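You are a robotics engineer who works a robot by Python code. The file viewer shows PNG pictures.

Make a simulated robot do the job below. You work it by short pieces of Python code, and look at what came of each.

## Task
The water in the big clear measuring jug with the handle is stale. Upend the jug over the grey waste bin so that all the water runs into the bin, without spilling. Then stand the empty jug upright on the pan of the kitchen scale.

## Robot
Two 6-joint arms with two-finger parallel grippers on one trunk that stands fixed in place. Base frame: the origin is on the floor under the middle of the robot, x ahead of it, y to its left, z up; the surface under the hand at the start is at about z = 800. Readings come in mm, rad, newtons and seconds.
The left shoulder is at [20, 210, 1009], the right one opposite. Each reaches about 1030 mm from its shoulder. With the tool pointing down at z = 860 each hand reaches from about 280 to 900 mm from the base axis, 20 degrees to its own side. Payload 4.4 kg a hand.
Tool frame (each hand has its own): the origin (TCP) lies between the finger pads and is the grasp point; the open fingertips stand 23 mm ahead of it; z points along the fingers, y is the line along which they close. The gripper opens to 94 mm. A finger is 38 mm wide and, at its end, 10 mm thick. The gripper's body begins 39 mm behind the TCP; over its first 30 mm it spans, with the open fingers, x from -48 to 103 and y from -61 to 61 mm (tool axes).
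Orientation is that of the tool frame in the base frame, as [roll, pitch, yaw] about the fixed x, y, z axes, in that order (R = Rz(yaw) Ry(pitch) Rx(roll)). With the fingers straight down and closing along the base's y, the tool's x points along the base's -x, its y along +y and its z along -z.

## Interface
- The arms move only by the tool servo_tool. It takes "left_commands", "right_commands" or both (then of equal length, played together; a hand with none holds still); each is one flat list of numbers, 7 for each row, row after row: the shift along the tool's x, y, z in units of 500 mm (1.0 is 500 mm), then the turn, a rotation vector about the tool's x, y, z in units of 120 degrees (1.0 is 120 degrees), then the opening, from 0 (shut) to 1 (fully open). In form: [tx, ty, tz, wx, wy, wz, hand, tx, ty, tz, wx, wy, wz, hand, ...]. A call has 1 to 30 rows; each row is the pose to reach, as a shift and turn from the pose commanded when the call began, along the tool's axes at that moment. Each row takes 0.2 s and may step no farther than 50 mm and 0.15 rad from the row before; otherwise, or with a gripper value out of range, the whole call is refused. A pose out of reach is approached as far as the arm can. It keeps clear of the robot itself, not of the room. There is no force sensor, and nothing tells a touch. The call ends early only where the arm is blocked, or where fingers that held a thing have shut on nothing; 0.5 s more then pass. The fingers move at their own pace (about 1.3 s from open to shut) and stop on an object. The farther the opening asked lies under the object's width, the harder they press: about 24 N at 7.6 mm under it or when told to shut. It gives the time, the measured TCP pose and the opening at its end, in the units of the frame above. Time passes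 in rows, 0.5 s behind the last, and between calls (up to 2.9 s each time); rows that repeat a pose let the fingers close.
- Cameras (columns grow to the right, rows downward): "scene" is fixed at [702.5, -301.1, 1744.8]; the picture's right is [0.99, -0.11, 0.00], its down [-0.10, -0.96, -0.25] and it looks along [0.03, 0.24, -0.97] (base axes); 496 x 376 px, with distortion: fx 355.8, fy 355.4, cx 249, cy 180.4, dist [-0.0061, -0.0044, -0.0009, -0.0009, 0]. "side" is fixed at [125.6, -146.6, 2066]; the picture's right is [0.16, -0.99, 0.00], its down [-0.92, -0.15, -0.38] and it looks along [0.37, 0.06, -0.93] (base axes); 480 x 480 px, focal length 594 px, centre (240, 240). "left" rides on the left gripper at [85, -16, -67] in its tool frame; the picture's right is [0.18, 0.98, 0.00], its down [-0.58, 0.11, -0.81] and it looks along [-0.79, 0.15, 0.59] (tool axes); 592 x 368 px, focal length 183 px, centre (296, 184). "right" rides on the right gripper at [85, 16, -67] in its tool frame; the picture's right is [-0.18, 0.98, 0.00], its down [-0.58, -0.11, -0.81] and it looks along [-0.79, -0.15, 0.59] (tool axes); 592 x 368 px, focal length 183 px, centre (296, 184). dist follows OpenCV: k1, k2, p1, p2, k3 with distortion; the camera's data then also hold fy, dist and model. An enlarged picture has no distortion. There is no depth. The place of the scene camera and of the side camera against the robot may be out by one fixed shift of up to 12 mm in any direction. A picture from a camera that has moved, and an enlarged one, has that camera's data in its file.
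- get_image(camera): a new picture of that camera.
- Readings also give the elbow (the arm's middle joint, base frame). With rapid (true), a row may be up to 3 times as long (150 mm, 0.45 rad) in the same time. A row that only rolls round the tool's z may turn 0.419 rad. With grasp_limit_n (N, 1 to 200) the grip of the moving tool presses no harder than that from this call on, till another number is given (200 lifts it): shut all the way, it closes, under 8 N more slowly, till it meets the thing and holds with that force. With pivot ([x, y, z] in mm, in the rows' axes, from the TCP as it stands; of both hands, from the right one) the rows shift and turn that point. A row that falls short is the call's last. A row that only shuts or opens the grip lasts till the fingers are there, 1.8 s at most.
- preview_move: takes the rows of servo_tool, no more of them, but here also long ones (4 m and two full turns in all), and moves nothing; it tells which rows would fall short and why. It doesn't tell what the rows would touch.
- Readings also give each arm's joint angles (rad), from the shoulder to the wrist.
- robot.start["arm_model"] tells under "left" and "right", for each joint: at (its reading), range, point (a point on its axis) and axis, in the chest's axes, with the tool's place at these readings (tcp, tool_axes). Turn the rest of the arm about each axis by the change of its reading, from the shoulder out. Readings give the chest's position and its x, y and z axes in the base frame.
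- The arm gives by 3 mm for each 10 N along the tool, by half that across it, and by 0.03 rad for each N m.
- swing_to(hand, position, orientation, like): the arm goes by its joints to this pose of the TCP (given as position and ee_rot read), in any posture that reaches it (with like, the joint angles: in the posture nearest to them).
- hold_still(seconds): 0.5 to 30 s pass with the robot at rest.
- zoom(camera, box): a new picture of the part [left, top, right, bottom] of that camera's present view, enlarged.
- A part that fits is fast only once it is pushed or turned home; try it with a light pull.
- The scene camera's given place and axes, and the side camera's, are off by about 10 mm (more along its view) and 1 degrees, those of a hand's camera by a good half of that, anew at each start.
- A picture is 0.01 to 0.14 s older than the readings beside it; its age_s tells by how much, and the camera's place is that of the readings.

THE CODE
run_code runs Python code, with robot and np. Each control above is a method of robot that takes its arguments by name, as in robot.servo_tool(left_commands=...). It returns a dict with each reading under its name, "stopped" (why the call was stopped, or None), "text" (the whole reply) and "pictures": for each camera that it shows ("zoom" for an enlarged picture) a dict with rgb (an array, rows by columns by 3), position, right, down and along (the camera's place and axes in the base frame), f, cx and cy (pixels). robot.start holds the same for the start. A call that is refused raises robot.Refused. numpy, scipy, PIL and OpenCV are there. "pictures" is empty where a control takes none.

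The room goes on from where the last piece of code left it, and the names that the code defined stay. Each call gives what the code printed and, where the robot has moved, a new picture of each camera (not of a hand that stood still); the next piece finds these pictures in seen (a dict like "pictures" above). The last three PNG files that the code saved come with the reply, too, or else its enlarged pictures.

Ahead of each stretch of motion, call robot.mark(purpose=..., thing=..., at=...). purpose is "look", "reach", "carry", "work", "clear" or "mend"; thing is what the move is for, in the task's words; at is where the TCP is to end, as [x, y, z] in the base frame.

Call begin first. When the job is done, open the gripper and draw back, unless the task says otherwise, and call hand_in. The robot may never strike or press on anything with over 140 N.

Request:
begin()

```text
The code runs in /workdir/runs/start0.
time: 0.0
left_position: [687.1, 288.8, 1112.9]
left_ee_rot: [-3.141, 0.002, 3.141]
left_gripper_width: 94.0
left_joint angles: [-0.131, 0.595, 0.0, 1.347, -0.365, 1.267, 0.253]
left_elbow: [313.0, 297.2, 1363.0]
right_position: [607.3, -269.9, 1103.1]
right_ee_rot: [-3.14, 0.001, 3.141]
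right_gripper_width: 93.9
right_joint angles: [-0.175, 0.431, 0.0, 1.676, -0.384, 1.127, 0.356]
right_elbow: [247.5, -310.9, 1405.6]
chest position: [-0.8, 0.4, 1008.1]
chest axes: [[1.0, 0.0, 0.0], [0.0, 1.0, 0.0], [0.0, 0.0, 1.0]]
at 0 s; pictures: scene, right, left, side
```

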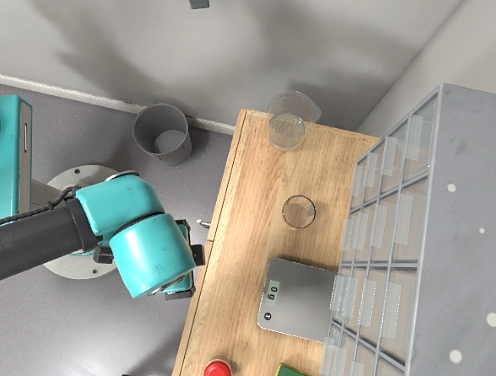

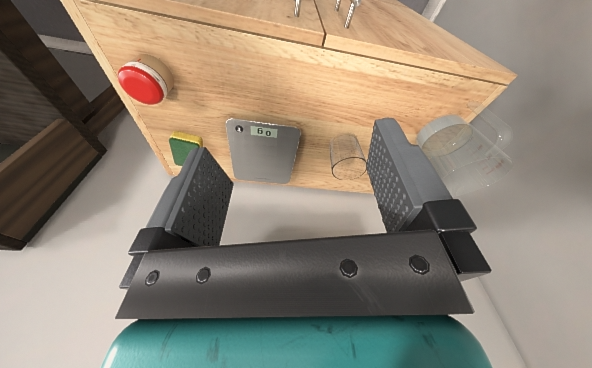

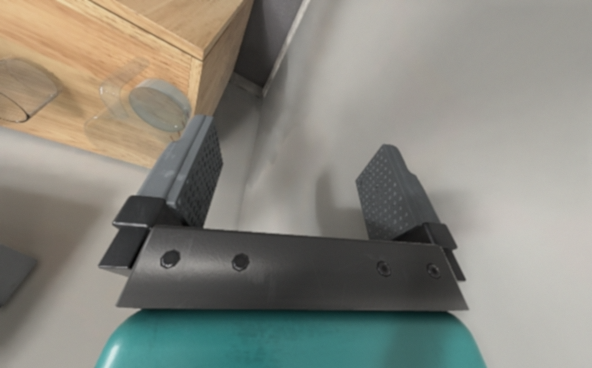

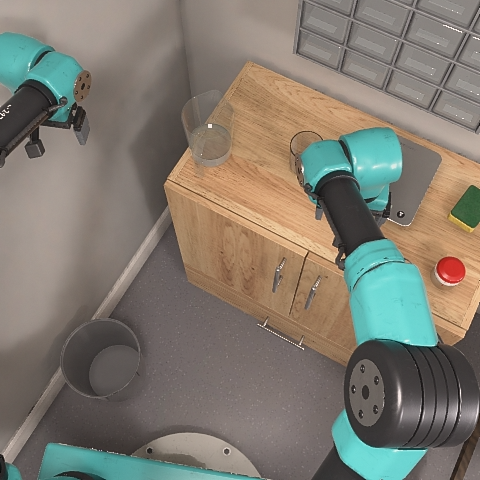

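```python
import json
from PIL import Image
print(robot.start.keys())
print(robot.start['text'])
print(robot.start['arm_model'])
for k,p in robot.start['pictures'].items():
    print(k,{a:b for a,b in p.items() if a!='rgb'})
z1=robot.zoom(camera='scene',box=[250,75,340,165])
z2=robot.zoom(camera='side',box=[165,75,265,175])
z3=robot.zoom(camera='left',box=[70,40,220,160])
for z in (z1,z2,z3):
    print(z['text']); print({a:b for a,b in z['pictures']['zoom'].items() if a!='rgb'}, z['pictures']['zoom']['rgb'].shape)
```

```text
dict_keys(['stopped', 'text', 'time', 'left_position', 'left_ee_rot', 'left_gripper_width', 'left_joint angles', 'left_elbow', 'right_position', 'right_ee_rot', 'right_gripper_width', 'right_joint angles', 'right_elbow', 'chest position', 'chest axes', 'pictures', 'arm_model'])
time: 0.0
left_position: [687.1, 288.8, 1112.9]
left_ee_rot: [-3.141, 0.002, 3.141]
left_gripper_width: 94.0
left_joint angles: [-0.131, 0.595, 0.0, 1.347, -0.365, 1.267, 0.253]
left_elbow: [313.0, 297.2, 1363.0]
right_position: [607.3, -269.9, 1103.1]
right_ee_rot: [-3.14, 0.001, 3.141]
right_gripper_width: 93.9
right_joint angles: [-0.175, 0.431, 0.0, 1.676, -0.384, 1.127, 0.356]
right_elbow: [247.5, -310.9, 1405.6]
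chest position: [-0.8, 0.4, 1008.1]
chest axes: [[1.0, 0.0, 0.0], [0.0, 1.0, 0.0], [0.0, 0.0, 1.0]]
{'left': {'at': [-0.13142, 0.59446, 0.0, 1.34722, -0.3639, 1.26624, 0.25307], 'range': [[-2.25147, 2.25147], [-1.46608, 2.05949], [0.0, 0.0], [0.03491, 2.56563], [-2.86234, 2.86234], [-2.00713, 2.00713], [-3.00197, 3.00197]], 'point': [[20.0, 148.4, -167.7], [20.0, 209.6, 0.0], [97.9, 239.8, 112.7], [313.3, 298.1, 355.6], [437.6, 281.1, 356.8], [688.0, 289.2, 281.6], [688.1, 289.2, 211.5]], 'axis': [[0.0, 0.3429, 0.9394], [0.1311, 0.9313, -0.3399], [0.0, 0.0, 0.0], [0.1311, 0.9313, -0.3399], [-0.9239, 0.2391, 0.2987], [0.2505, 0.9681, -0.0002], [-0.0011, 0.0005, 1.0]], 'slides': [False, False, False, False, False, False, False], 'tcp': [688.2, 289.1, 104.5], 'tool_axes': [[-1.0, 0.0002, -0.0011], [0.0002, 1.0, -0.0005], [0.0011, -0.0005, -1.0]]}, 'right': {'at': [-0.17366, 0.43075, 0.0, 1.67604, -0.3831, 1.12748, 0.3557], 'range': [[-2.25147, 2.25147], [-1.46608, 2.05949], [0.0, 0.0], [0.03491, 2.56563], [-2.86234, 2.86234], [-2.00713, 2.00713], [-3.00197, 3.00197]], 'point': [[20.0, -148.4, -167.7], [20.0, -209.6, 0.0], [77.7, -243.8, 123.2], [249.0, -311.7, 396.8], [370.0, -283.1, 380.4], [607.9, -270.0, 272.4], [607.9, -270.0, 202.4]], 'axis': [[0.0, 0.3429, -0.9394], [-0.1728, 0.9252, 0.3377], [0.0, 0.0, 0.0], [-0.1728, 0.9252, 0.3377], [0.8469, 0.3147, -0.4288], [-0.3483, 0.9374, 0.0], [0.0002, 0.0001, -1.0]], 'slides': [False, False, False, False, False, False, False], 'tcp': [607.9, -270.0, 95.4], 'tool_axes': [[-1.0, 0.0, -0.0002], [0.0, 1.0, 0.0001], [0.0002, 0.0001, -1.0]]}}
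scene {'position': array([ 702.5, -301.1, 1744.8]), 'right': array([ 0.9942, -0.108 ,  0.    ]), 'down': array([-0.1047, -0.9636, -0.2459]), 'along': array([ 0.0265,  0.2444, -0.9693]), 'f': 355.8, 'cx': 249.0, 'cy': 180.4, 'fy': 355.4, 'dist': array([-0.0061, -0.0044, -0.0009, -0.0009,  0.    ]), 'model': 'radial', 'age_s': 0.023}
right {'position': array([ 522.8, -255.4, 1170.8]), 'right': array([ 1.836e-01,  9.830e-01, -4.000e-04]), 'down': array([ 0.58  , -0.108 ,  0.8074]), 'along': array([ 0.7936, -0.1485, -0.59  ]), 'f': 182.6, 'cx': 296.0, 'cy': 184.0, 'age_s': 0.043}
left {'position': array([ 602.5,  273.8, 1181.1]), 'right': array([-1.841e-01,  9.829e-01,  4.000e-04]), 'down': array([0.5799, 0.1083, 0.8074]), 'along': array([ 0.7936,  0.1489, -0.59  ]), 'f': 182.6, 'cx': 296.0, 'cy': 184.0, 'age_s': 0.029}
side {'position': array([ 125.6, -146.6, 2066. ]), 'right': array([ 0.1569, -0.9876,  0.    ]), 'down': array([-0.9154, -0.1455, -0.3754]), 'along': array([ 0.3707,  0.0589, -0.9269]), 'f': 593.5, 'cx': 240.0, 'cy': 240.0, 'age_s': 0.046}
4.16 times; it has an f, cx and cy of its own
{'position': array([ 702.5, -301.1, 1744.8]), 'right': array([ 0.9942, -0.108 ,  0.    ]), 'down': array([-0.1047, -0.9636, -0.2459]), 'along': array([ 0.0265,  0.2444, -0.9693]), 'f': 1480.3, 'cx': 56.3, 'cy': 439.1, 'age_s': 0.023} (375, 496, 3)
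4.80 times; it has an f, cx and cy of its own
{'position': array([ 125.6, -146.6, 2066. ]), 'right': array([ 0.1569, -0.9876,  0.    ]), 'down': array([-0.9154, -0.1455, -0.3754]), 'along': array([ 0.3707,  0.0589, -0.9269]), 'f': 2848.6, 'cx': 360.0, 'cy': 792.0, 'age_s': 0.046} (480, 480, 3)
3.07 times; it has an f, cx and cy of its own
{'position': array([ 602.5,  273.8, 1181.1]), 'right': array([-1.841e-01,  9.829e-01,  4.000e-04]), 'down': array([0.5799, 0.1083, 0.8074]), 'along': array([ 0.7936,  0.1489, -0.59  ]), 'f': 560.1, 'cx': 759.1, 'cy': 441.6, 'age_s': 0.029} (368, 592, 3)
at 0 s; pictures: 002_zoom.png, 003_zoom.png, 004_zoom.png
```

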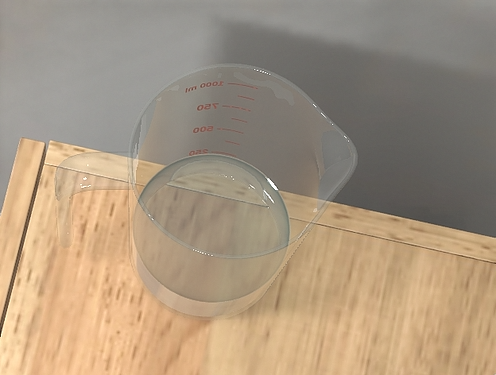

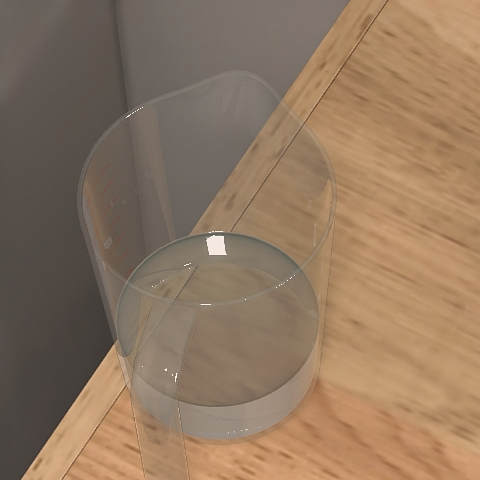

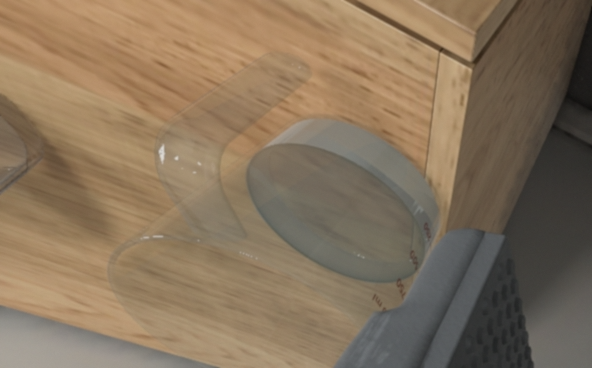

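```python
import cv2
Z={}
def zz(name,cam,box,scale=2):
    r=robot.zoom(camera=cam,box=box)
    p=r['pictures']['zoom']; Z[name]=p
    return p
def save(p,fn,scale=2,enh=False):
    im=p['rgb'] if isinstance(p,dict) else p
    im=np.ascontiguousarray(im).astype(np.uint8)
    if enh:
        lab=cv2.cvtColor(im,cv2.COLOR_RGB2LAB)
        lab[...,0]=cv2.createCLAHE(3.0,(4,4)).apply(lab[...,0])
        im=cv2.cvtColor(lab,cv2.COLOR_LAB2RGB)
    im=cv2.resize(im,None,fx=scale,fy=scale,interpolation=cv2.INTER_CUBIC)
    Image.fromarray(im).save(fn)
save(zz('sc','scene',[240,80,330,155]),'a.png',2,True)
save(zz('si','side',[165,85,265,195]),'b.png',2,True)
save(zz('ri','right',[405,100,535,205]),'c.png',2,True)
for k in Z: print(k,{a:b for a,b in Z[k].items() if a!='rgb'})
```

```text
sc {'position': array([ 702.5, -301.1, 1744.8]), 'right': array([ 0.9942, -0.108 ,  0.    ]), 'down': array([-0.1047, -0.9636, -0.2459]), 'along': array([ 0.0265,  0.2444, -0.9693]), 'f': 1776.6, 'cx': 67.7, 'cy': 502.1, 'age_s': 0.023}
si {'position': array([ 125.6, -146.6, 2066. ]), 'right': array([ 0.1569, -0.9876,  0.    ]), 'down': array([-0.9154, -0.1455, -0.3754]), 'along': array([ 0.3707,  0.0589, -0.9269]), 'f': 2589.6, 'cx': 349.1, 'cy': 676.4, 'age_s': 0.046}
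ri {'position': array([ 522.8, -255.4, 1170.8]), 'right': array([ 1.836e-01,  9.830e-01, -4.000e-04]), 'down': array([ 0.58  , -0.108 ,  0.8074]), 'along': array([ 0.7936, -0.1485, -0.59  ]), 'f': 640.1, 'cx': -313.8, 'cy': 294.4, 'age_s': 0.043}
at 0 s; pictures: a.png, b.png, c.png
```

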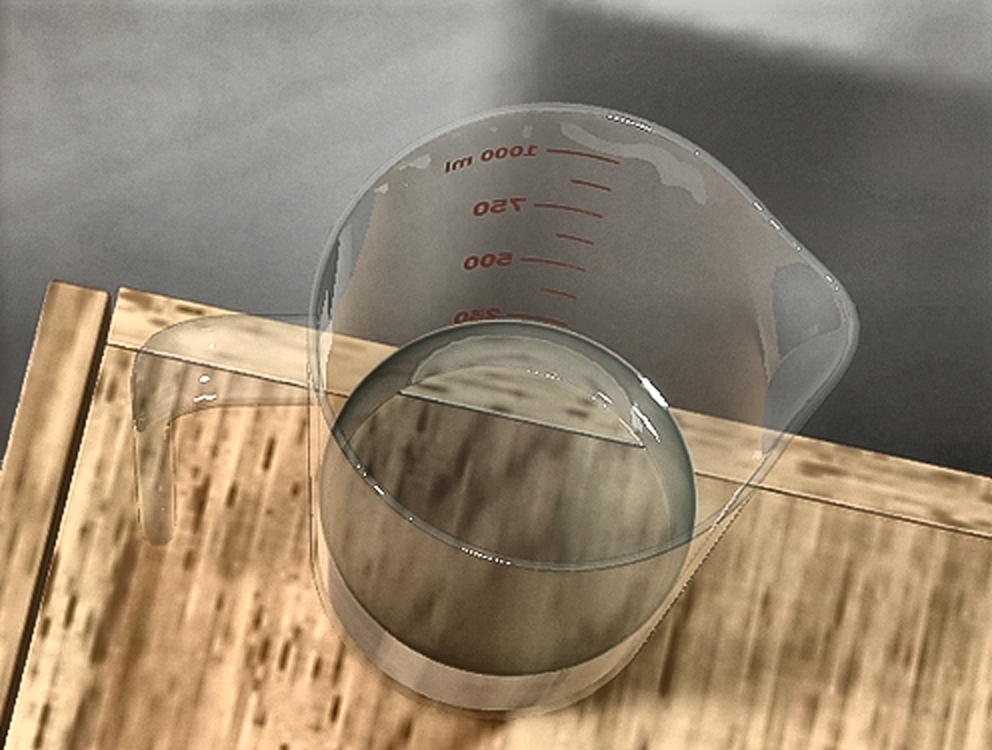

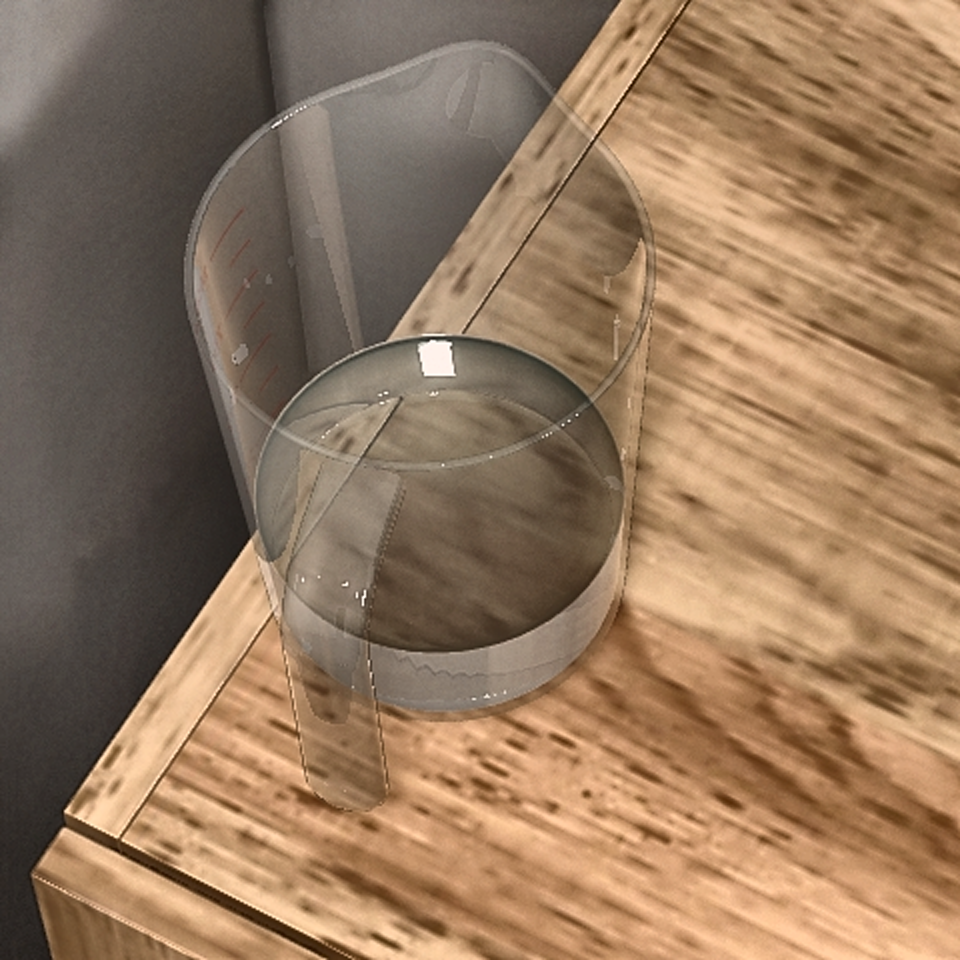

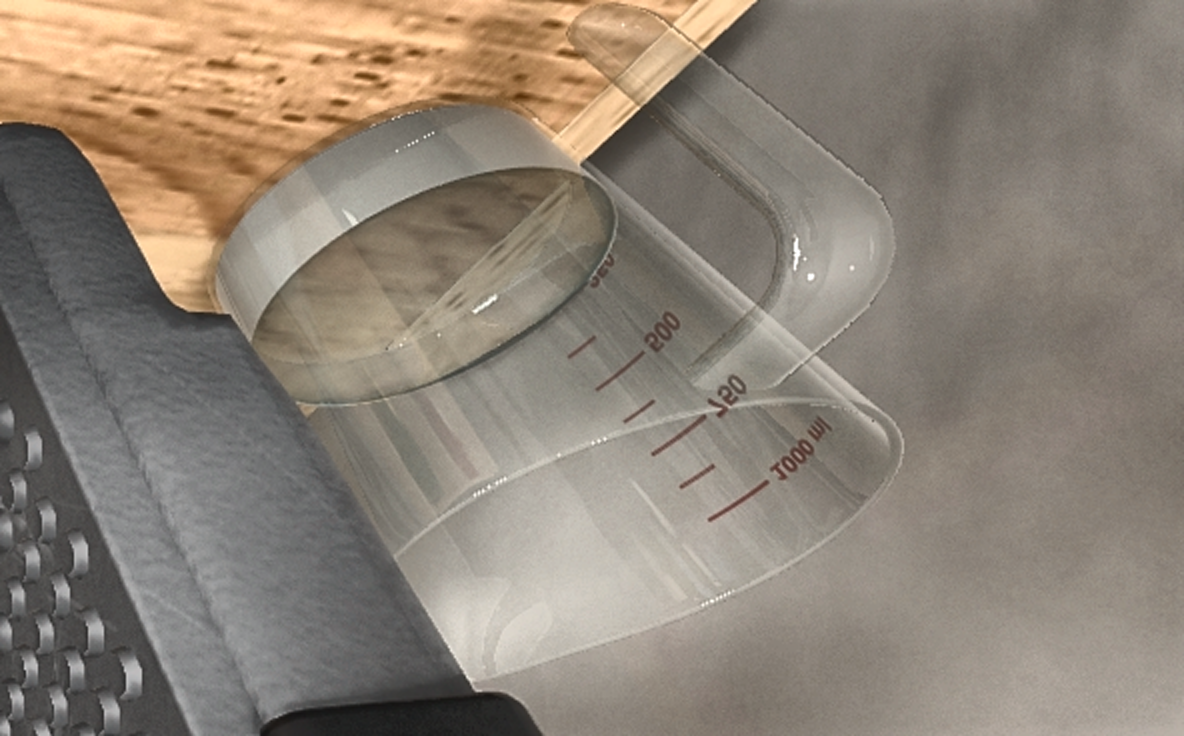

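```python
save(zz('sc_scale','scene',[235,245,365,345]),'a.png',2)
save(zz('si_scale','side',[360,125,480,245]),'b.png',2)
save(zz('ri_scale','right',[205,105,335,190]),'c.png',2)
```

```text
at 0 s; pictures: a.png, b.png, c.png
```

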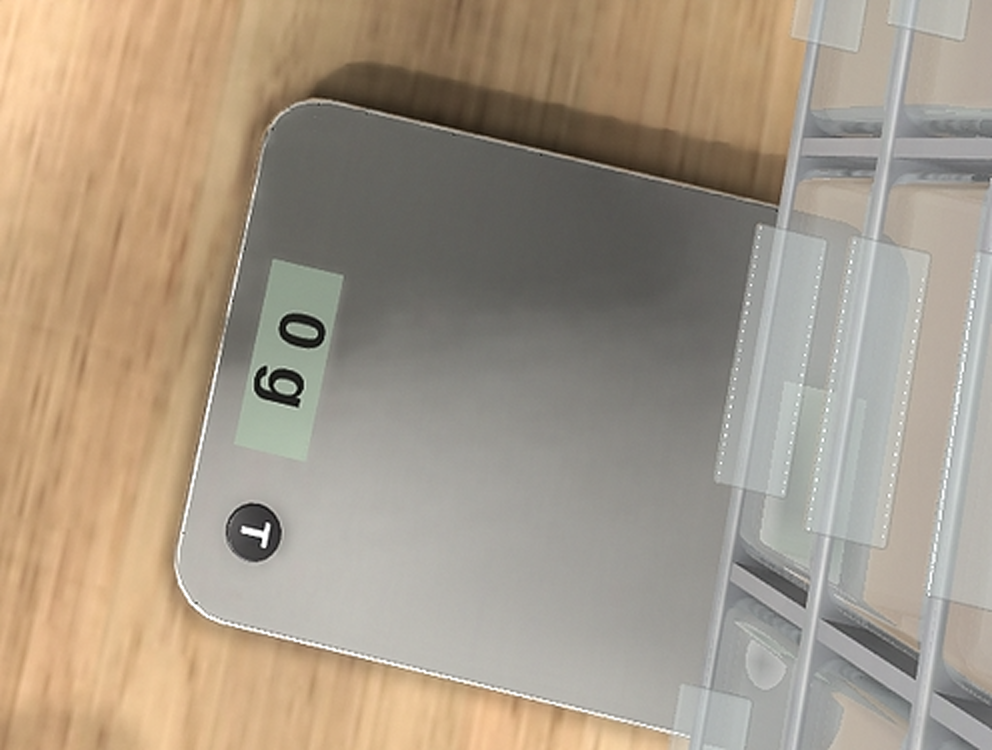

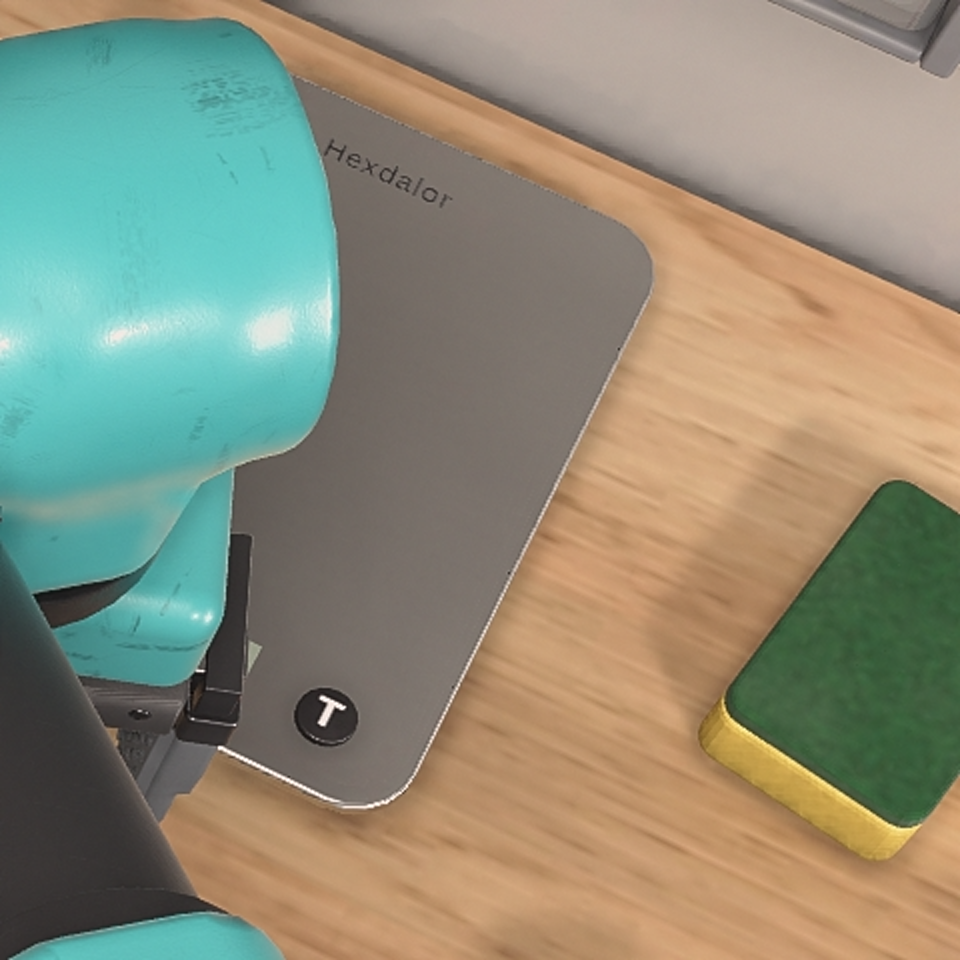

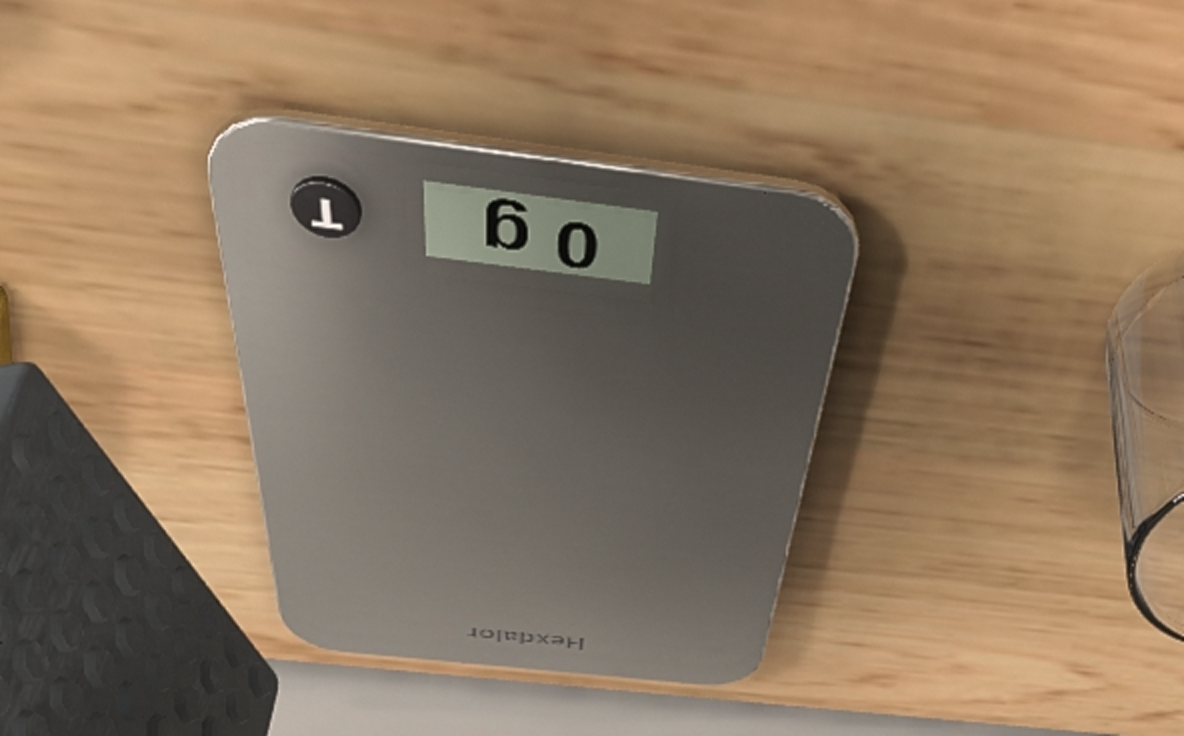

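```python
save(zz('sc_bin','scene',[110,95,215,175]),'a.png',2)
save(zz('si_bin','side',[45,305,155,415]),'b.png',2)
save(zz('le_jug','left',[70,35,230,150]),'c.png',2,True)
```

```text
at 0 s; pictures: a.png, b.png, c.png
```

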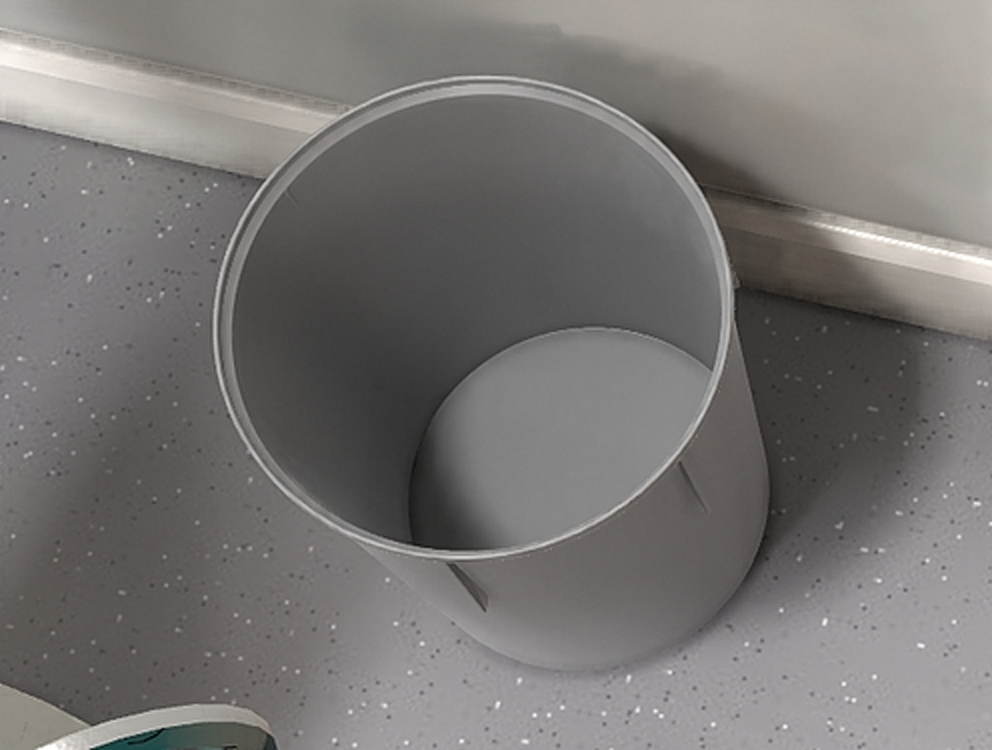

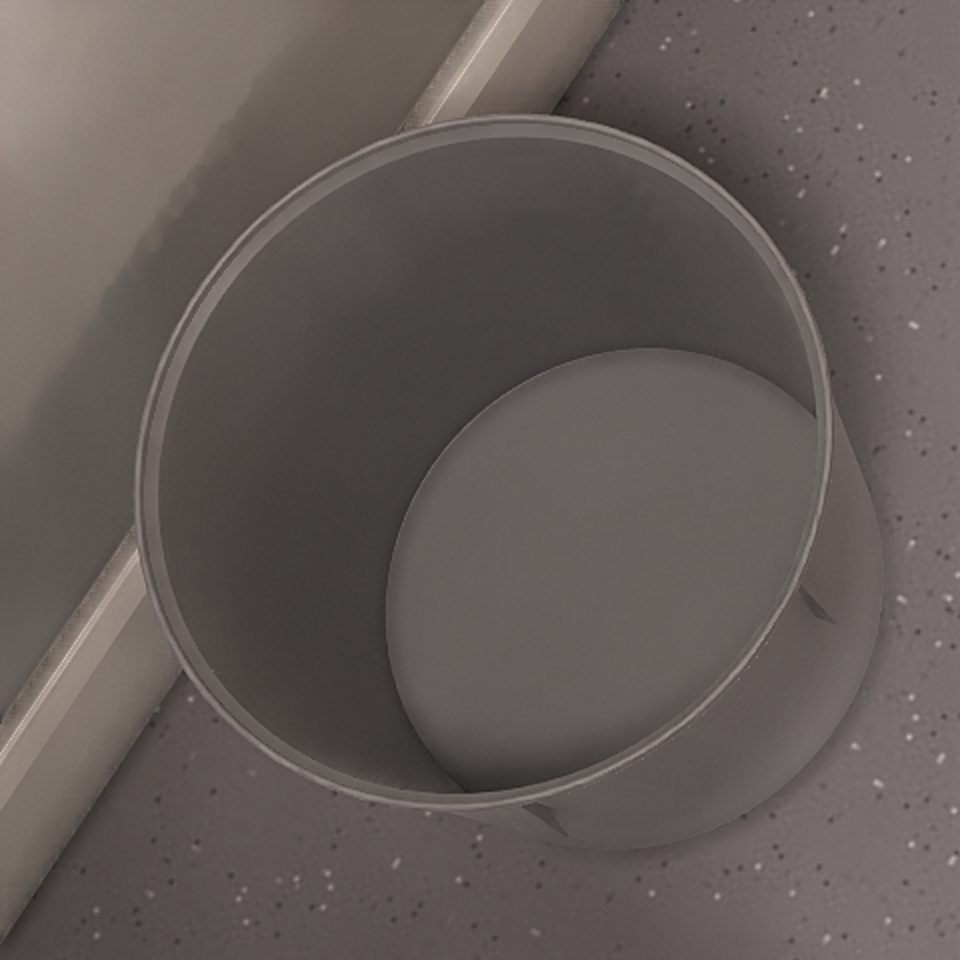

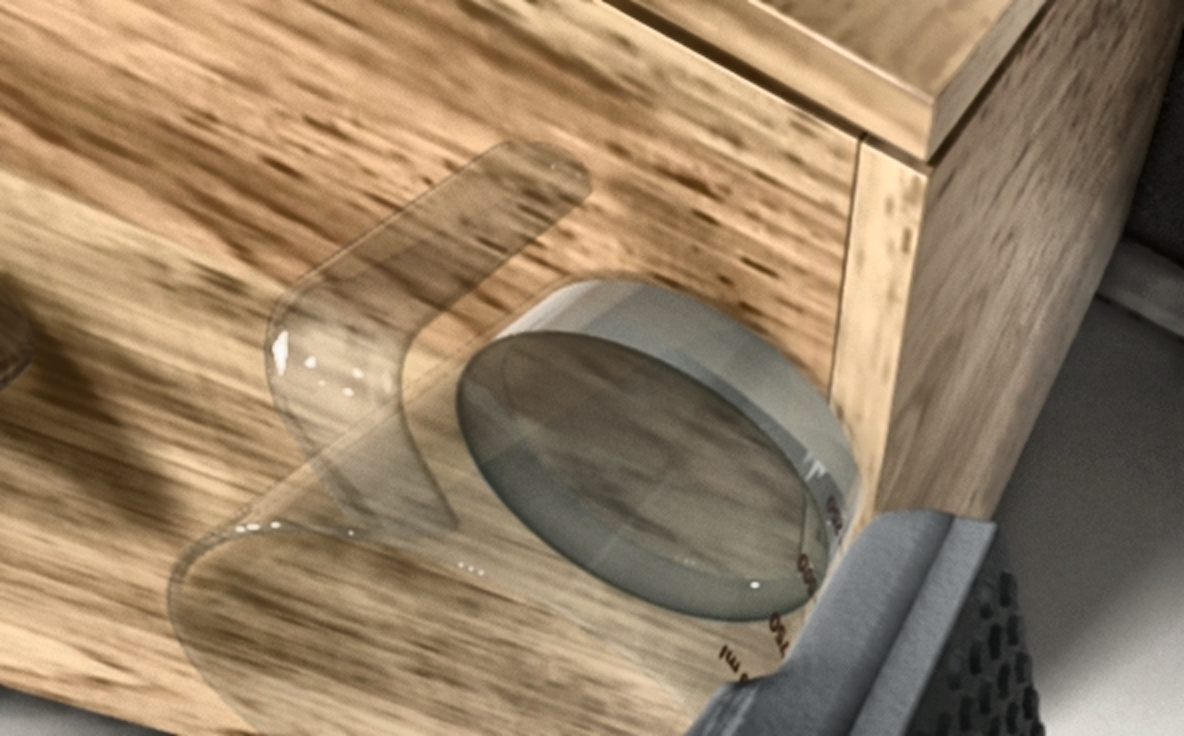

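```python
save(zz('ri_cab','right',[280,0,540,160]),'a.png',2)
save(zz('si_all','side',[150,30,480,360]),'b.png',2)
save(zz('sc_all','scene',[100,76,496,376]),'c.png',2)
```

```text
at 0 s; pictures: a.png, b.png, c.png
```

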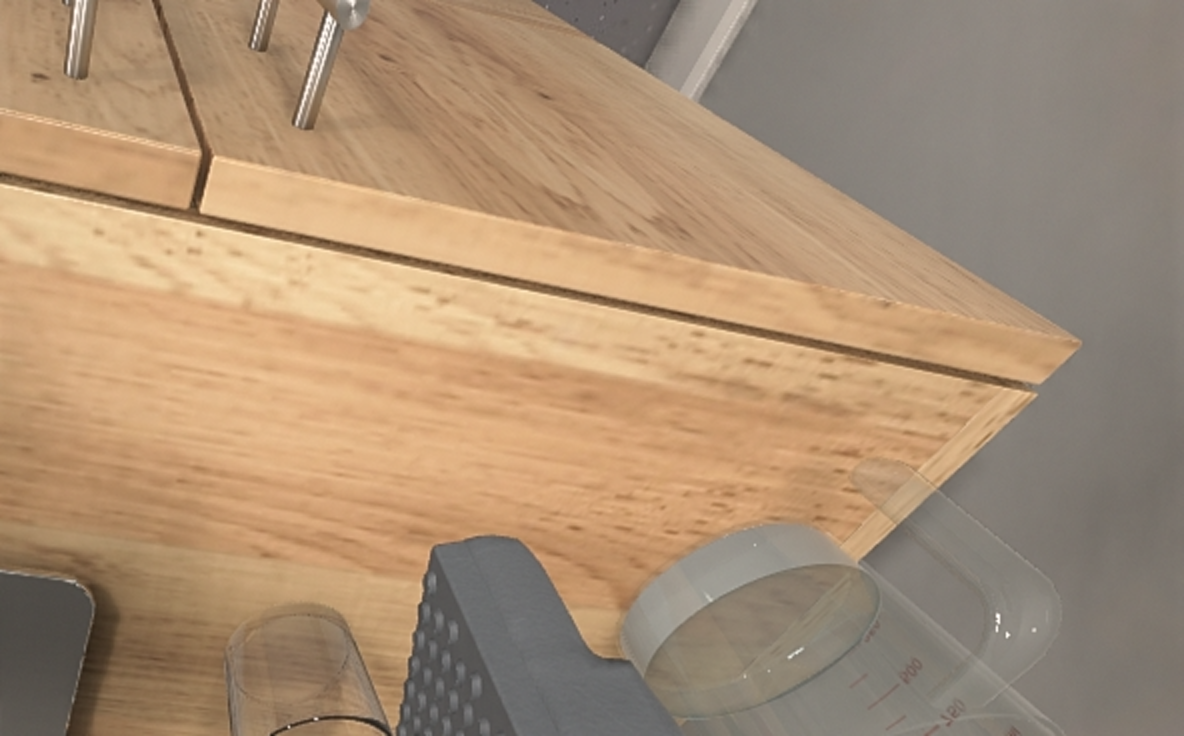

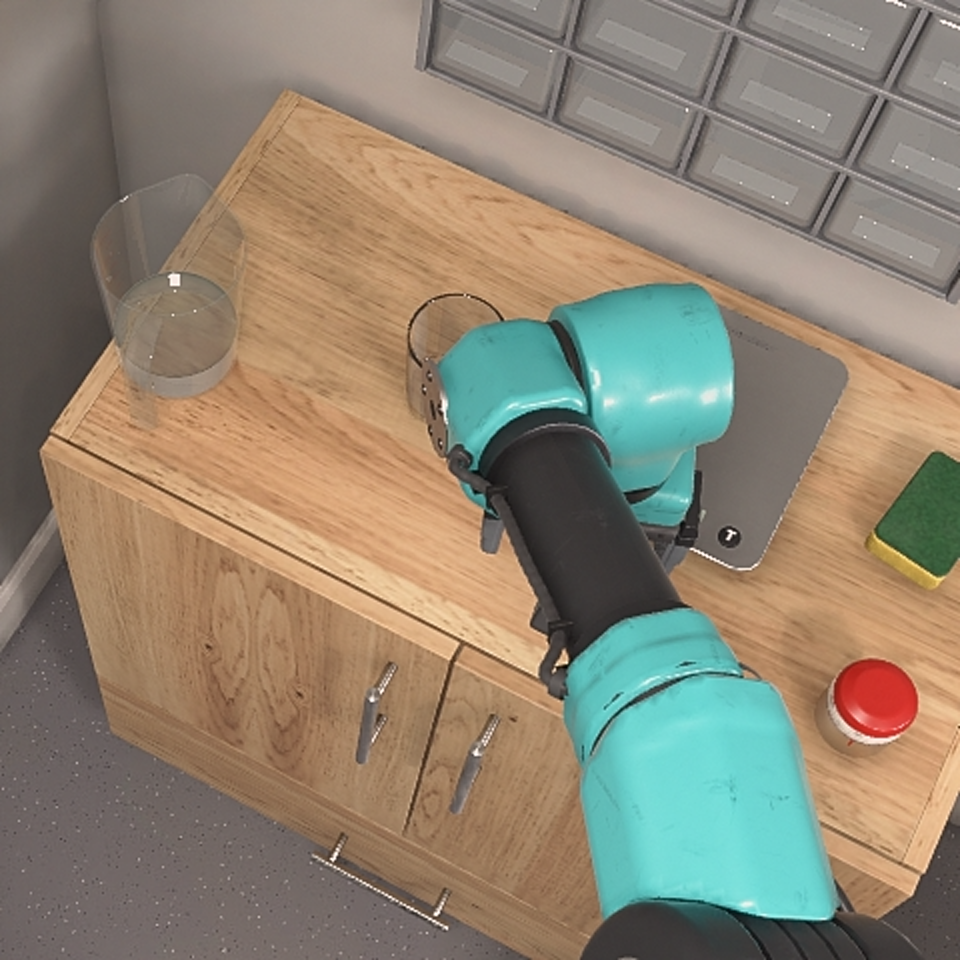

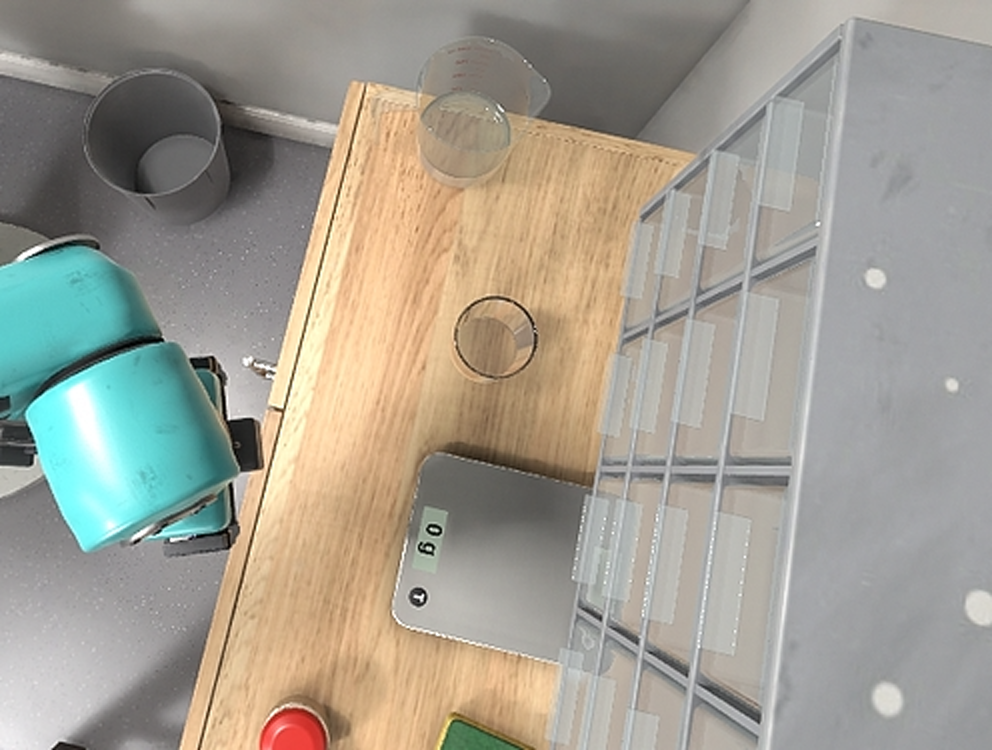

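```python
from scipy.optimize import least_squares
from scipy.spatial.transform import Rotation as Rot
np.set_printoptions(precision=3,suppress=True,linewidth=160)
camof=lambda n: {'sc':'scene','si':'side','ri':'right','le':'left'}[n[:2]]
CAMS=['scene','side','right','left']
corr={c:np.zeros(6) for c in CAMS}
def campose(n,cr=None):
    p=Z[n]; c=(cr or corr)[camof(n)]
    R=np.stack([p['right'],p['down'],p['along']],1)
    u,s,vt=np.linalg.svd(R); R=u@vt
    return p['position']+R@c[:3], R@Rot.from_rotvec(c[3:]).as_matrix()
def proj(n,X,cr=None):
    p=Z[n]; o,R=campose(n,cr); q=(np.asarray(X,float)-o)@R
    return 2*np.stack([p['f']*q[...,0]/q[...,2]+p['cx'],p['f']*q[...,1]/q[...,2]+p['cy']],-1)
def ray(n,uv,cr=None):
    p=Z[n]; o,R=campose(n,cr)
    d=R@np.array([(uv[0]/2-p['cx'])/p['f'],(uv[1]/2-p['cy'])/p['f'],1]); return o,d/np.linalg.norm(d)
def onz(n,uv,z,cr=None):
    o,d=ray(n,uv,cr); return o+d*(z-o[2])/d[2]
def tri(obs,cr=None):
    A=np.zeros((3,3));b=np.zeros(3)
    for n,uv in obs.items():
        o,d=ray(n,uv,cr);M=np.eye(3)-np.outer(d,d);A+=M;b+=M@o
    X=np.linalg.solve(A,b)
    return X,[round(float(np.linalg.norm(np.cross(X-ray(n,uv,cr)[0],ray(n,uv,cr)[1]))),1) for n,uv in obs.items()]
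F={'A':dict(sc=(119,288),si=(65,812),le_jug=(928,176),ri_cab=(1038,395)),
'B':dict(sc=(51,281),si=(33,875),le_jug=(935,98),ri_cab=(1082,343)),
'C':dict(sc=(106,344),si=(120,840),le_jug=(862,139)),
'D':dict(sc_scale=(254,533),si_scale=(327,714),ri_scale=(326,209)),
'E':dict(sc_scale=(306,461),si_scale=(263,646),ri_scale=(427,256)),
'F':dict(sc_scale=(273,259),ri_scale=(658,212)),
'G':dict(sc_scale=(344,275),ri_scale=(650,284)),
'H':dict(sc_scale=(235,445),ri_scale=(424,181)),
'I':dict(ri_cab=(214,156),si_all=(453,658),sc_all=(269,407)),
'r1':dict(sc_bin=(487,611),si_bin=(567,835)),
'r2':dict(sc_bin=(707,512),si_bin=(835,623)),
'm1':dict(sc=(619,162),ri=(709,521),si=(243,208)),
'm2':dict(sc=(547,151),ri=(768,482),si=(212,261)),
'sh':dict(sc_all=(640,216),si_all=(418,68)),
}
for k in F: print(k,*tri(F[k]))
def ba(F,extra=None):
    ks=list(F)
    def res(x):
        cr={c:x[6*i:6*i+6] for i,c in enumerate(CAMS)}
        P=dict(zip(ks,x[24:].reshape(-1,3)))
        r=[]
        for c in CAMS:
            s=np.array([8,8,12,.012,.012,.012]) if c in('scene','side') else np.array([3,3,4,.007,.007,.007])
            r+=list(cr[c]/s)
        for k in ks:
            for n,uv in F[k].items(): r+=list((proj(n,P[k],cr)-uv)/2.0)
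        r+=[(P['A'][2]-P['C'][2])/.5,(P['B'][2]-P['I'][2])/.5]+[(P['E'][2]-P[k][2])/.3 for k in 'FGH']+[(P['m1'][2]-P['m2'][2])/.5,(P['r1'][2]-P['r2'][2])/1]
        if extra: r+=extra(P,cr)
        return np.array(r)
    x0=np.concatenate([np.zeros(24)]+[tri(F[k])[0] for k in ks])
    s=least_squares(res,x0,x_scale='jac',loss='soft_l1')
    print('cost',s.cost)
    cov=np.linalg.inv(s.jac.T@s.jac)
    return {c:s.x[6*i:6*i+6] for i,c in enumerate(CAMS)},dict(zip(ks,s.x[24:].reshape(-1,3))),dict(zip(ks,np.sqrt(np.diag(cov))[24:].reshape(-1,3)))
corr,P,SD=ba(F)
print(corr)
for k in F: print(k,P[k],SD[k],tri(F[k])[1])
```

```text
A [760.819 131.447 810.866] [19.1, 3.5, 6.7, 16.9]
B [741.981 136.768 807.986] [19.4, 3.5, 6.6, 16.8]
C [747.128 118.504 824.019] [7.7, 8.7, 9.7]
D [ 733.067 -413.795  854.62 ] [3.9, 5.1, 2.9]
E [ 751.691 -394.948  853.926] [4.7, 5.0, 2.8]
F [ 749.646 -332.082  859.502] [4.2, 4.2]
G [ 771.765 -339.898  857.524] [4.5, 4.5]
H [ 731.016 -385.22   859.353] [2.3, 2.3]
I [ 608.529 -219.967  835.678] [10.2, 6.0, 5.6]
r1 [304.434 329.674 -66.796] [13.4, 13.4]
r2 [421.009 278.036  39.89 ] [49.7, 49.7]
m1 [875.673  91.611 935.16 ] [15.4, 15.7, 0.6]
m2 [858.498  96.54  935.264] [15.4, 15.7, 0.6]
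sh [ 926.235 -127.937 1104.063] [0.6, 0.6]
cost 132.34212099141834
{'scene': array([ 6.534, -9.309,  7.327, -0.022,  0.018,  0.015]), 'side': array([ 4.564,  2.385, -0.989,  0.008, -0.001, -0.001]), 'right': array([-0.358, -0.675, -1.648,  0.003,  0.007,  0.003]), 'left': array([-0.189,  0.526,  0.484, -0.001, -0.   , -0.001])}
A [772.554 130.117 802.022] [4.593 3.704 6.198] [0.2, 0.1, 0.1, 0.1]
B [753.234 135.357 799.684] [4.468 3.68  6.245] [0.3, 0.1, 0.2, 0.1]
C [766.482 113.605 801.936] [4.519 3.715 6.181] [0.1, 0.1, 0.1]
D [ 751.652 -424.863  828.402] [4.778 5.218 5.754] [0.2, 0.1, 0.0]
E [ 771.735 -405.552  826.548] [4.778 5.151 5.607] [0.1, 0.3, 0.2]
F [ 769.792 -341.     826.54 ] [4.578 4.684 5.61 ] [0.1, 0.1]
G [ 792.406 -349.206  826.53 ] [4.743 4.812 5.608] [0.2, 0.2]
H [ 749.374 -397.501  826.556] [4.628 5.045 5.615] [0.1, 0.1]
I [ 623.887 -220.958  799.728] [3.789 3.67  6.253] [1.1, 0.7, 0.4]
r1 [ 332.606  367.736 -181.701] [ 9.31  16.798 63.878] [23.7, 23.7]
r2 [ 440.214  277.34  -181.889] [11.124 14.424 63.881] [43.0, 43.0]
m1 [892.217  93.136 925.58 ] [4.922 3.823 5.518] [0.1, 0.1, 0.1]
m2 [874.711  98.185 925.634] [4.822 3.773 5.511] [0.1, 0.1, 0.1]
sh [ 949.057 -131.315 1088.428] [6.019 4.7   7.504] [2.1, 2.1]
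at 0 s; pictures: none, as the robot has not moved
```

```python
F['r1']=dict(sc_bin=(487,611),si_bin=(835,623)); F['r2']=F['r1']
corr,P,SD=ba(F,lambda P,cr:[(P['A'][2]-800)/5])
print(corr)
for k in F: print(k,P[k],SD[k],tri(F[k])[1])
def fitcircle(obs,x0):
    def res(x):
        r=[]
        for n,L in obs.items():
            for uv in L:
                q=onz(n,uv,x[2]); r.append(np.hypot(*(q[:2]-x[:2]))-x[3])
        return np.array(r)
    s=least_squares(res,x0); return s.x,np.abs(s.fun).max()
print('bin rim',fitcircle(dict(sc_bin=[(214,330),(490,75),(734,300),(465,559),(300,144),(680,455),(280,487),(670,150)],si_bin=[(135,490),(520,114),(832,420),(450,808),(250,226),(740,675),(200,690),(740,205)]),[400,300,300,120]))
print('bin bottom',fitcircle(dict(sc_bin=[(409,490),(590,327),(700,364),(460,380)],si_bin=[(386,610),(650,348),(800,402),(470,420),(430,750)]),[400,300,0,100]))
print('jug rim',fitcircle(dict(sc=[(309,330),(550,102),(550,572),(400,162),(400,510),(660,130),(680,545),(335,434)],si=[(185,270),(420,470),(655,255),(220,175),(240,395),(580,420),(630,175),(640,340)]),[850,50,950,60]))
print('water',fitcircle(dict(sc=[(322,490),(510,321),(696,495),(510,676),(400,354),(640,380),(380,626)],si=[(256,495),(440,335),(622,490),(440,652),(320,371),(560,609)]),[850,50,830,50]))
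print('base',fitcircle(dict(sc=[(500,717),(400,690),(600,685)],si=[(450,720),(560,688),(615,630)],ri=[(440,100),(340,130),(250,195)],le_jug=[(610,272),(720,300)]),[850,50,800,50]))
print('spout',tri(dict(sc=(858,322),si=(487,41))))
print('handle tip',tri(dict(sc=(157,538),si=(347,803),ri=(590,18),le_jug=(560,158))))
```

```text
cost 8.258683441562324
{'scene': array([ 9.437, -9.936,  6.784, -0.023,  0.015,  0.013]), 'side': array([ 2.511,  1.404, -1.822,  0.007,  0.001, -0.001]), 'right': array([-0.724, -1.134, -1.067,  0.004,  0.008,  0.003]), 'left': array([-0.06 ,  0.373,  0.431, -0.001, -0.   , -0.   ])}
A [772.466 130.157 801.348] [4.116 3.7   4.025] [0.3, 0.1, 0.2, 0.1]
B [753.126 135.397 799.008] [4.041 3.679 4.114] [0.2, 0.1, 0.2, 0.1]
C [766.399 113.625 801.265] [4.065 3.698 4.029] [0.0, 0.1, 0.1]
D [ 752.934 -425.854  825.523] [4.688 4.461 5.08 ] [0.1, 0.2, 0.0]
E [ 773.002 -406.391  823.859] [4.654 4.392 4.79 ] [0.1, 0.3, 0.2]
F [ 771.015 -341.544  823.856] [4.434 4.029 4.789] [0.0, 0.0]
G [ 793.724 -349.755  823.847] [4.587 4.132 4.788] [0.2, 0.2]
H [ 750.569 -398.332  823.861] [4.513 4.307 4.801] [0.1, 0.1]
I [ 623.838 -221.105  799.041] [3.624 3.312 4.136] [1.3, 0.7, 0.7]
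r1 [389.306 209.967 163.151] [ 5.984  7.05  17.746] [0.0, 0.0]
r2 [389.306 209.967 163.151] [ 5.984  7.05  17.746] [0.0, 0.0]
m1 [892.573  93.446 924.649] [4.267 3.805 3.818] [0.1, 0.1, 0.0]
m2 [875.047  98.496 924.704] [4.193 3.761 3.81 ] [0.1, 0.1, 0.1]
sh [ 950.77  -130.967 1086.44 ] [5.593 4.414 6.975] [1.9, 1.9]
bin rim (array([413.628, 325.183, 261.095, 121.207]), np.float64(0.6033340329358765))
bin bottom (array([412.715, 323.999,  -4.168,  96.52 ]), np.float64(0.7435960769109613))
jug rim (array([866.685,  39.899, 947.157,  59.995]), np.float64(1.228791645756253))
water (array([866.434,  40.096, 840.828,  50.477]), np.float64(1.1566223009904917))
base (array([865.463,  38.678, 803.187,  49.404]), np.float64(1.453236420252928))
spout (array([938.661,  35.441, 946.618]), [0.4, 0.4])
handle tip (array([772.532,  46.692, 830.703]), [3.3, 2.5, 1.3, 0.5])
at 0 s; pictures: none, as the robot has not moved
```

```python
from scipy.interpolate import splprep,splev
JC=np.array([866.5,40.0]); 
def onplane(n,uv,p0,nv):
    o,d=ray(n,uv); return o+d*((np.asarray(p0)-o)@nv)/(d@nv)
edge=dict(sc=[(300,314),(240,314),(190,319),(155,340),(134,370),(133,420),(138,480),(143,530),(157,545),(174,525),(173,470),(173,425),(215,405),(290,403)],
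 si=[(303,470),(294,530),(282,590),(285,650),(296,720),(307,790),(350,811),(387,785),(380,710),(372,640),(375,580),(390,530),(405,490)],
 ri=[(568,35),(610,3),(660,17),(720,63),(790,122),(860,180),(893,235),(880,295),(830,345),(590,66),(640,106),(700,155),(760,205),(777,250),(760,295),(720,340)],
 le_jug=[(510,141),(570,152),(592,185),(550,228),(480,278),(420,330),(402,380),(420,460),(450,515),(440,190),(360,246),(285,298),(265,350),(285,430),(330,495)])
def centerline(x,N=160):
    yaw,rt,zt,rb,zb,rc,a,b,z0=x[:9]
    p0=np.array([55,z0]);p1=np.array([rt,zt]);p2=np.array([rb,zb])
    u=(p0-p1)/np.linalg.norm(p0-p1);v=(p2-p1)/np.linalg.norm(p2-p1)
    A=p1+u*rc;B=p1+v*rc
    t=np.linspace(0,1,N//4)[:,None]
    return np.vstack([p0+(A-p0)*t[:-1],((1-t)**2*A+2*t*(1-t)*p1+t*t*B)[:-1],B+(p2-B)*np.linspace(0,1,N//2)[:,None]])
def hsurf(x,e=2.0):
    yaw=x[0];a,b=x[6:8]
    c=centerline(x);T=np.gradient(c,axis=0);T/=np.linalg.norm(T,axis=1)[:,None];Nn=np.stack([-T[:,1],T[:,0]],1)
    er=-np.array([np.cos(yaw),np.sin(yaw),0]);et=np.array([-np.sin(yaw),np.cos(yaw),0]);ez=np.array([0,0,1.])
    th=np.linspace(0,2*np.pi,40,endpoint=False)
    cs=np.sign(np.cos(th))*np.abs(np.cos(th))**(2/e);sn=np.sign(np.sin(th))*np.abs(np.sin(th))**(2/e)
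    q=c[:,None,:]+Nn[:,None,:]*(b*cs)[None,:,None]
    return np.r_[JC,0]+q[...,:1]*er+q[...,1:]*ez+(a*sn)[None,:,None]*et
from scipy.ndimage import distance_transform_edt,map_coordinates
def sd(n,S,pts):
    U=proj(n,S) # rings
    dirs=np.stack([np.cos(np.linspace(0,2*np.pi,72,endpoint=False)),np.sin(np.linspace(0,2*np.pi,72,endpoint=False))],1)
    h=(U@dirs.T).max(1); h=np.maximum(h[1:],h[:-1])
    return ((np.array(pts)@dirs.T)[:,None,:]-h[None]).max(2).min(1)
for e in (2,2.5,3,4):
    s=least_squares(lambda x:np.concatenate([sd(n,hsurf(x,e),edge[n]) for n in edge]),[-.07,103,930,94,828,18,11,5,932],x_scale=[.01,1,1,1,1,1,1,1,1],loss='soft_l1',f_scale=2)
    print(e,s.cost,s.x)
    if e==3: HX=s.x
def overlay(n,curves,fn,enh=True):
    save(Z[n],fn,2,enh); im=np.array(Image.open(fn))
    for c,col in curves:
        cv2.polylines(im,[np.round(proj(n,c)).astype(np.int32)],False,col,1,cv2.LINE_AA)
    Image.fromarray(im).save(fn)
S=hsurf(HX,3)
overlay('ri',[(r,(255,0,0)) for r in S[::8]],'a.png')
save(zz('si_lg','side',[0,40,130,170]),'b.png',2)
save(zz('ri_full','right',[0,0,592,368]),'c.png',2)
```

```text
2 161.33654709202182 [ -0.081  91.995 937.935  98.234 834.45    9.013  19.422   0.002 941.818]
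2.5 216.3259096646052 [ -0.114  94.814 937.346  96.996 832.96   11.825  19.982  -0.001 941.991]
3 231.12584797606928 [ -0.086  98.969 931.614  93.844 831.793  12.262  12.063   3.234 942.099]
4 84.63958038593871 [ -0.081 104.155 937.299  89.938 818.045  18.97   18.428   0.    941.438]
at 0 s; pictures: a.png, b.png, c.png
```

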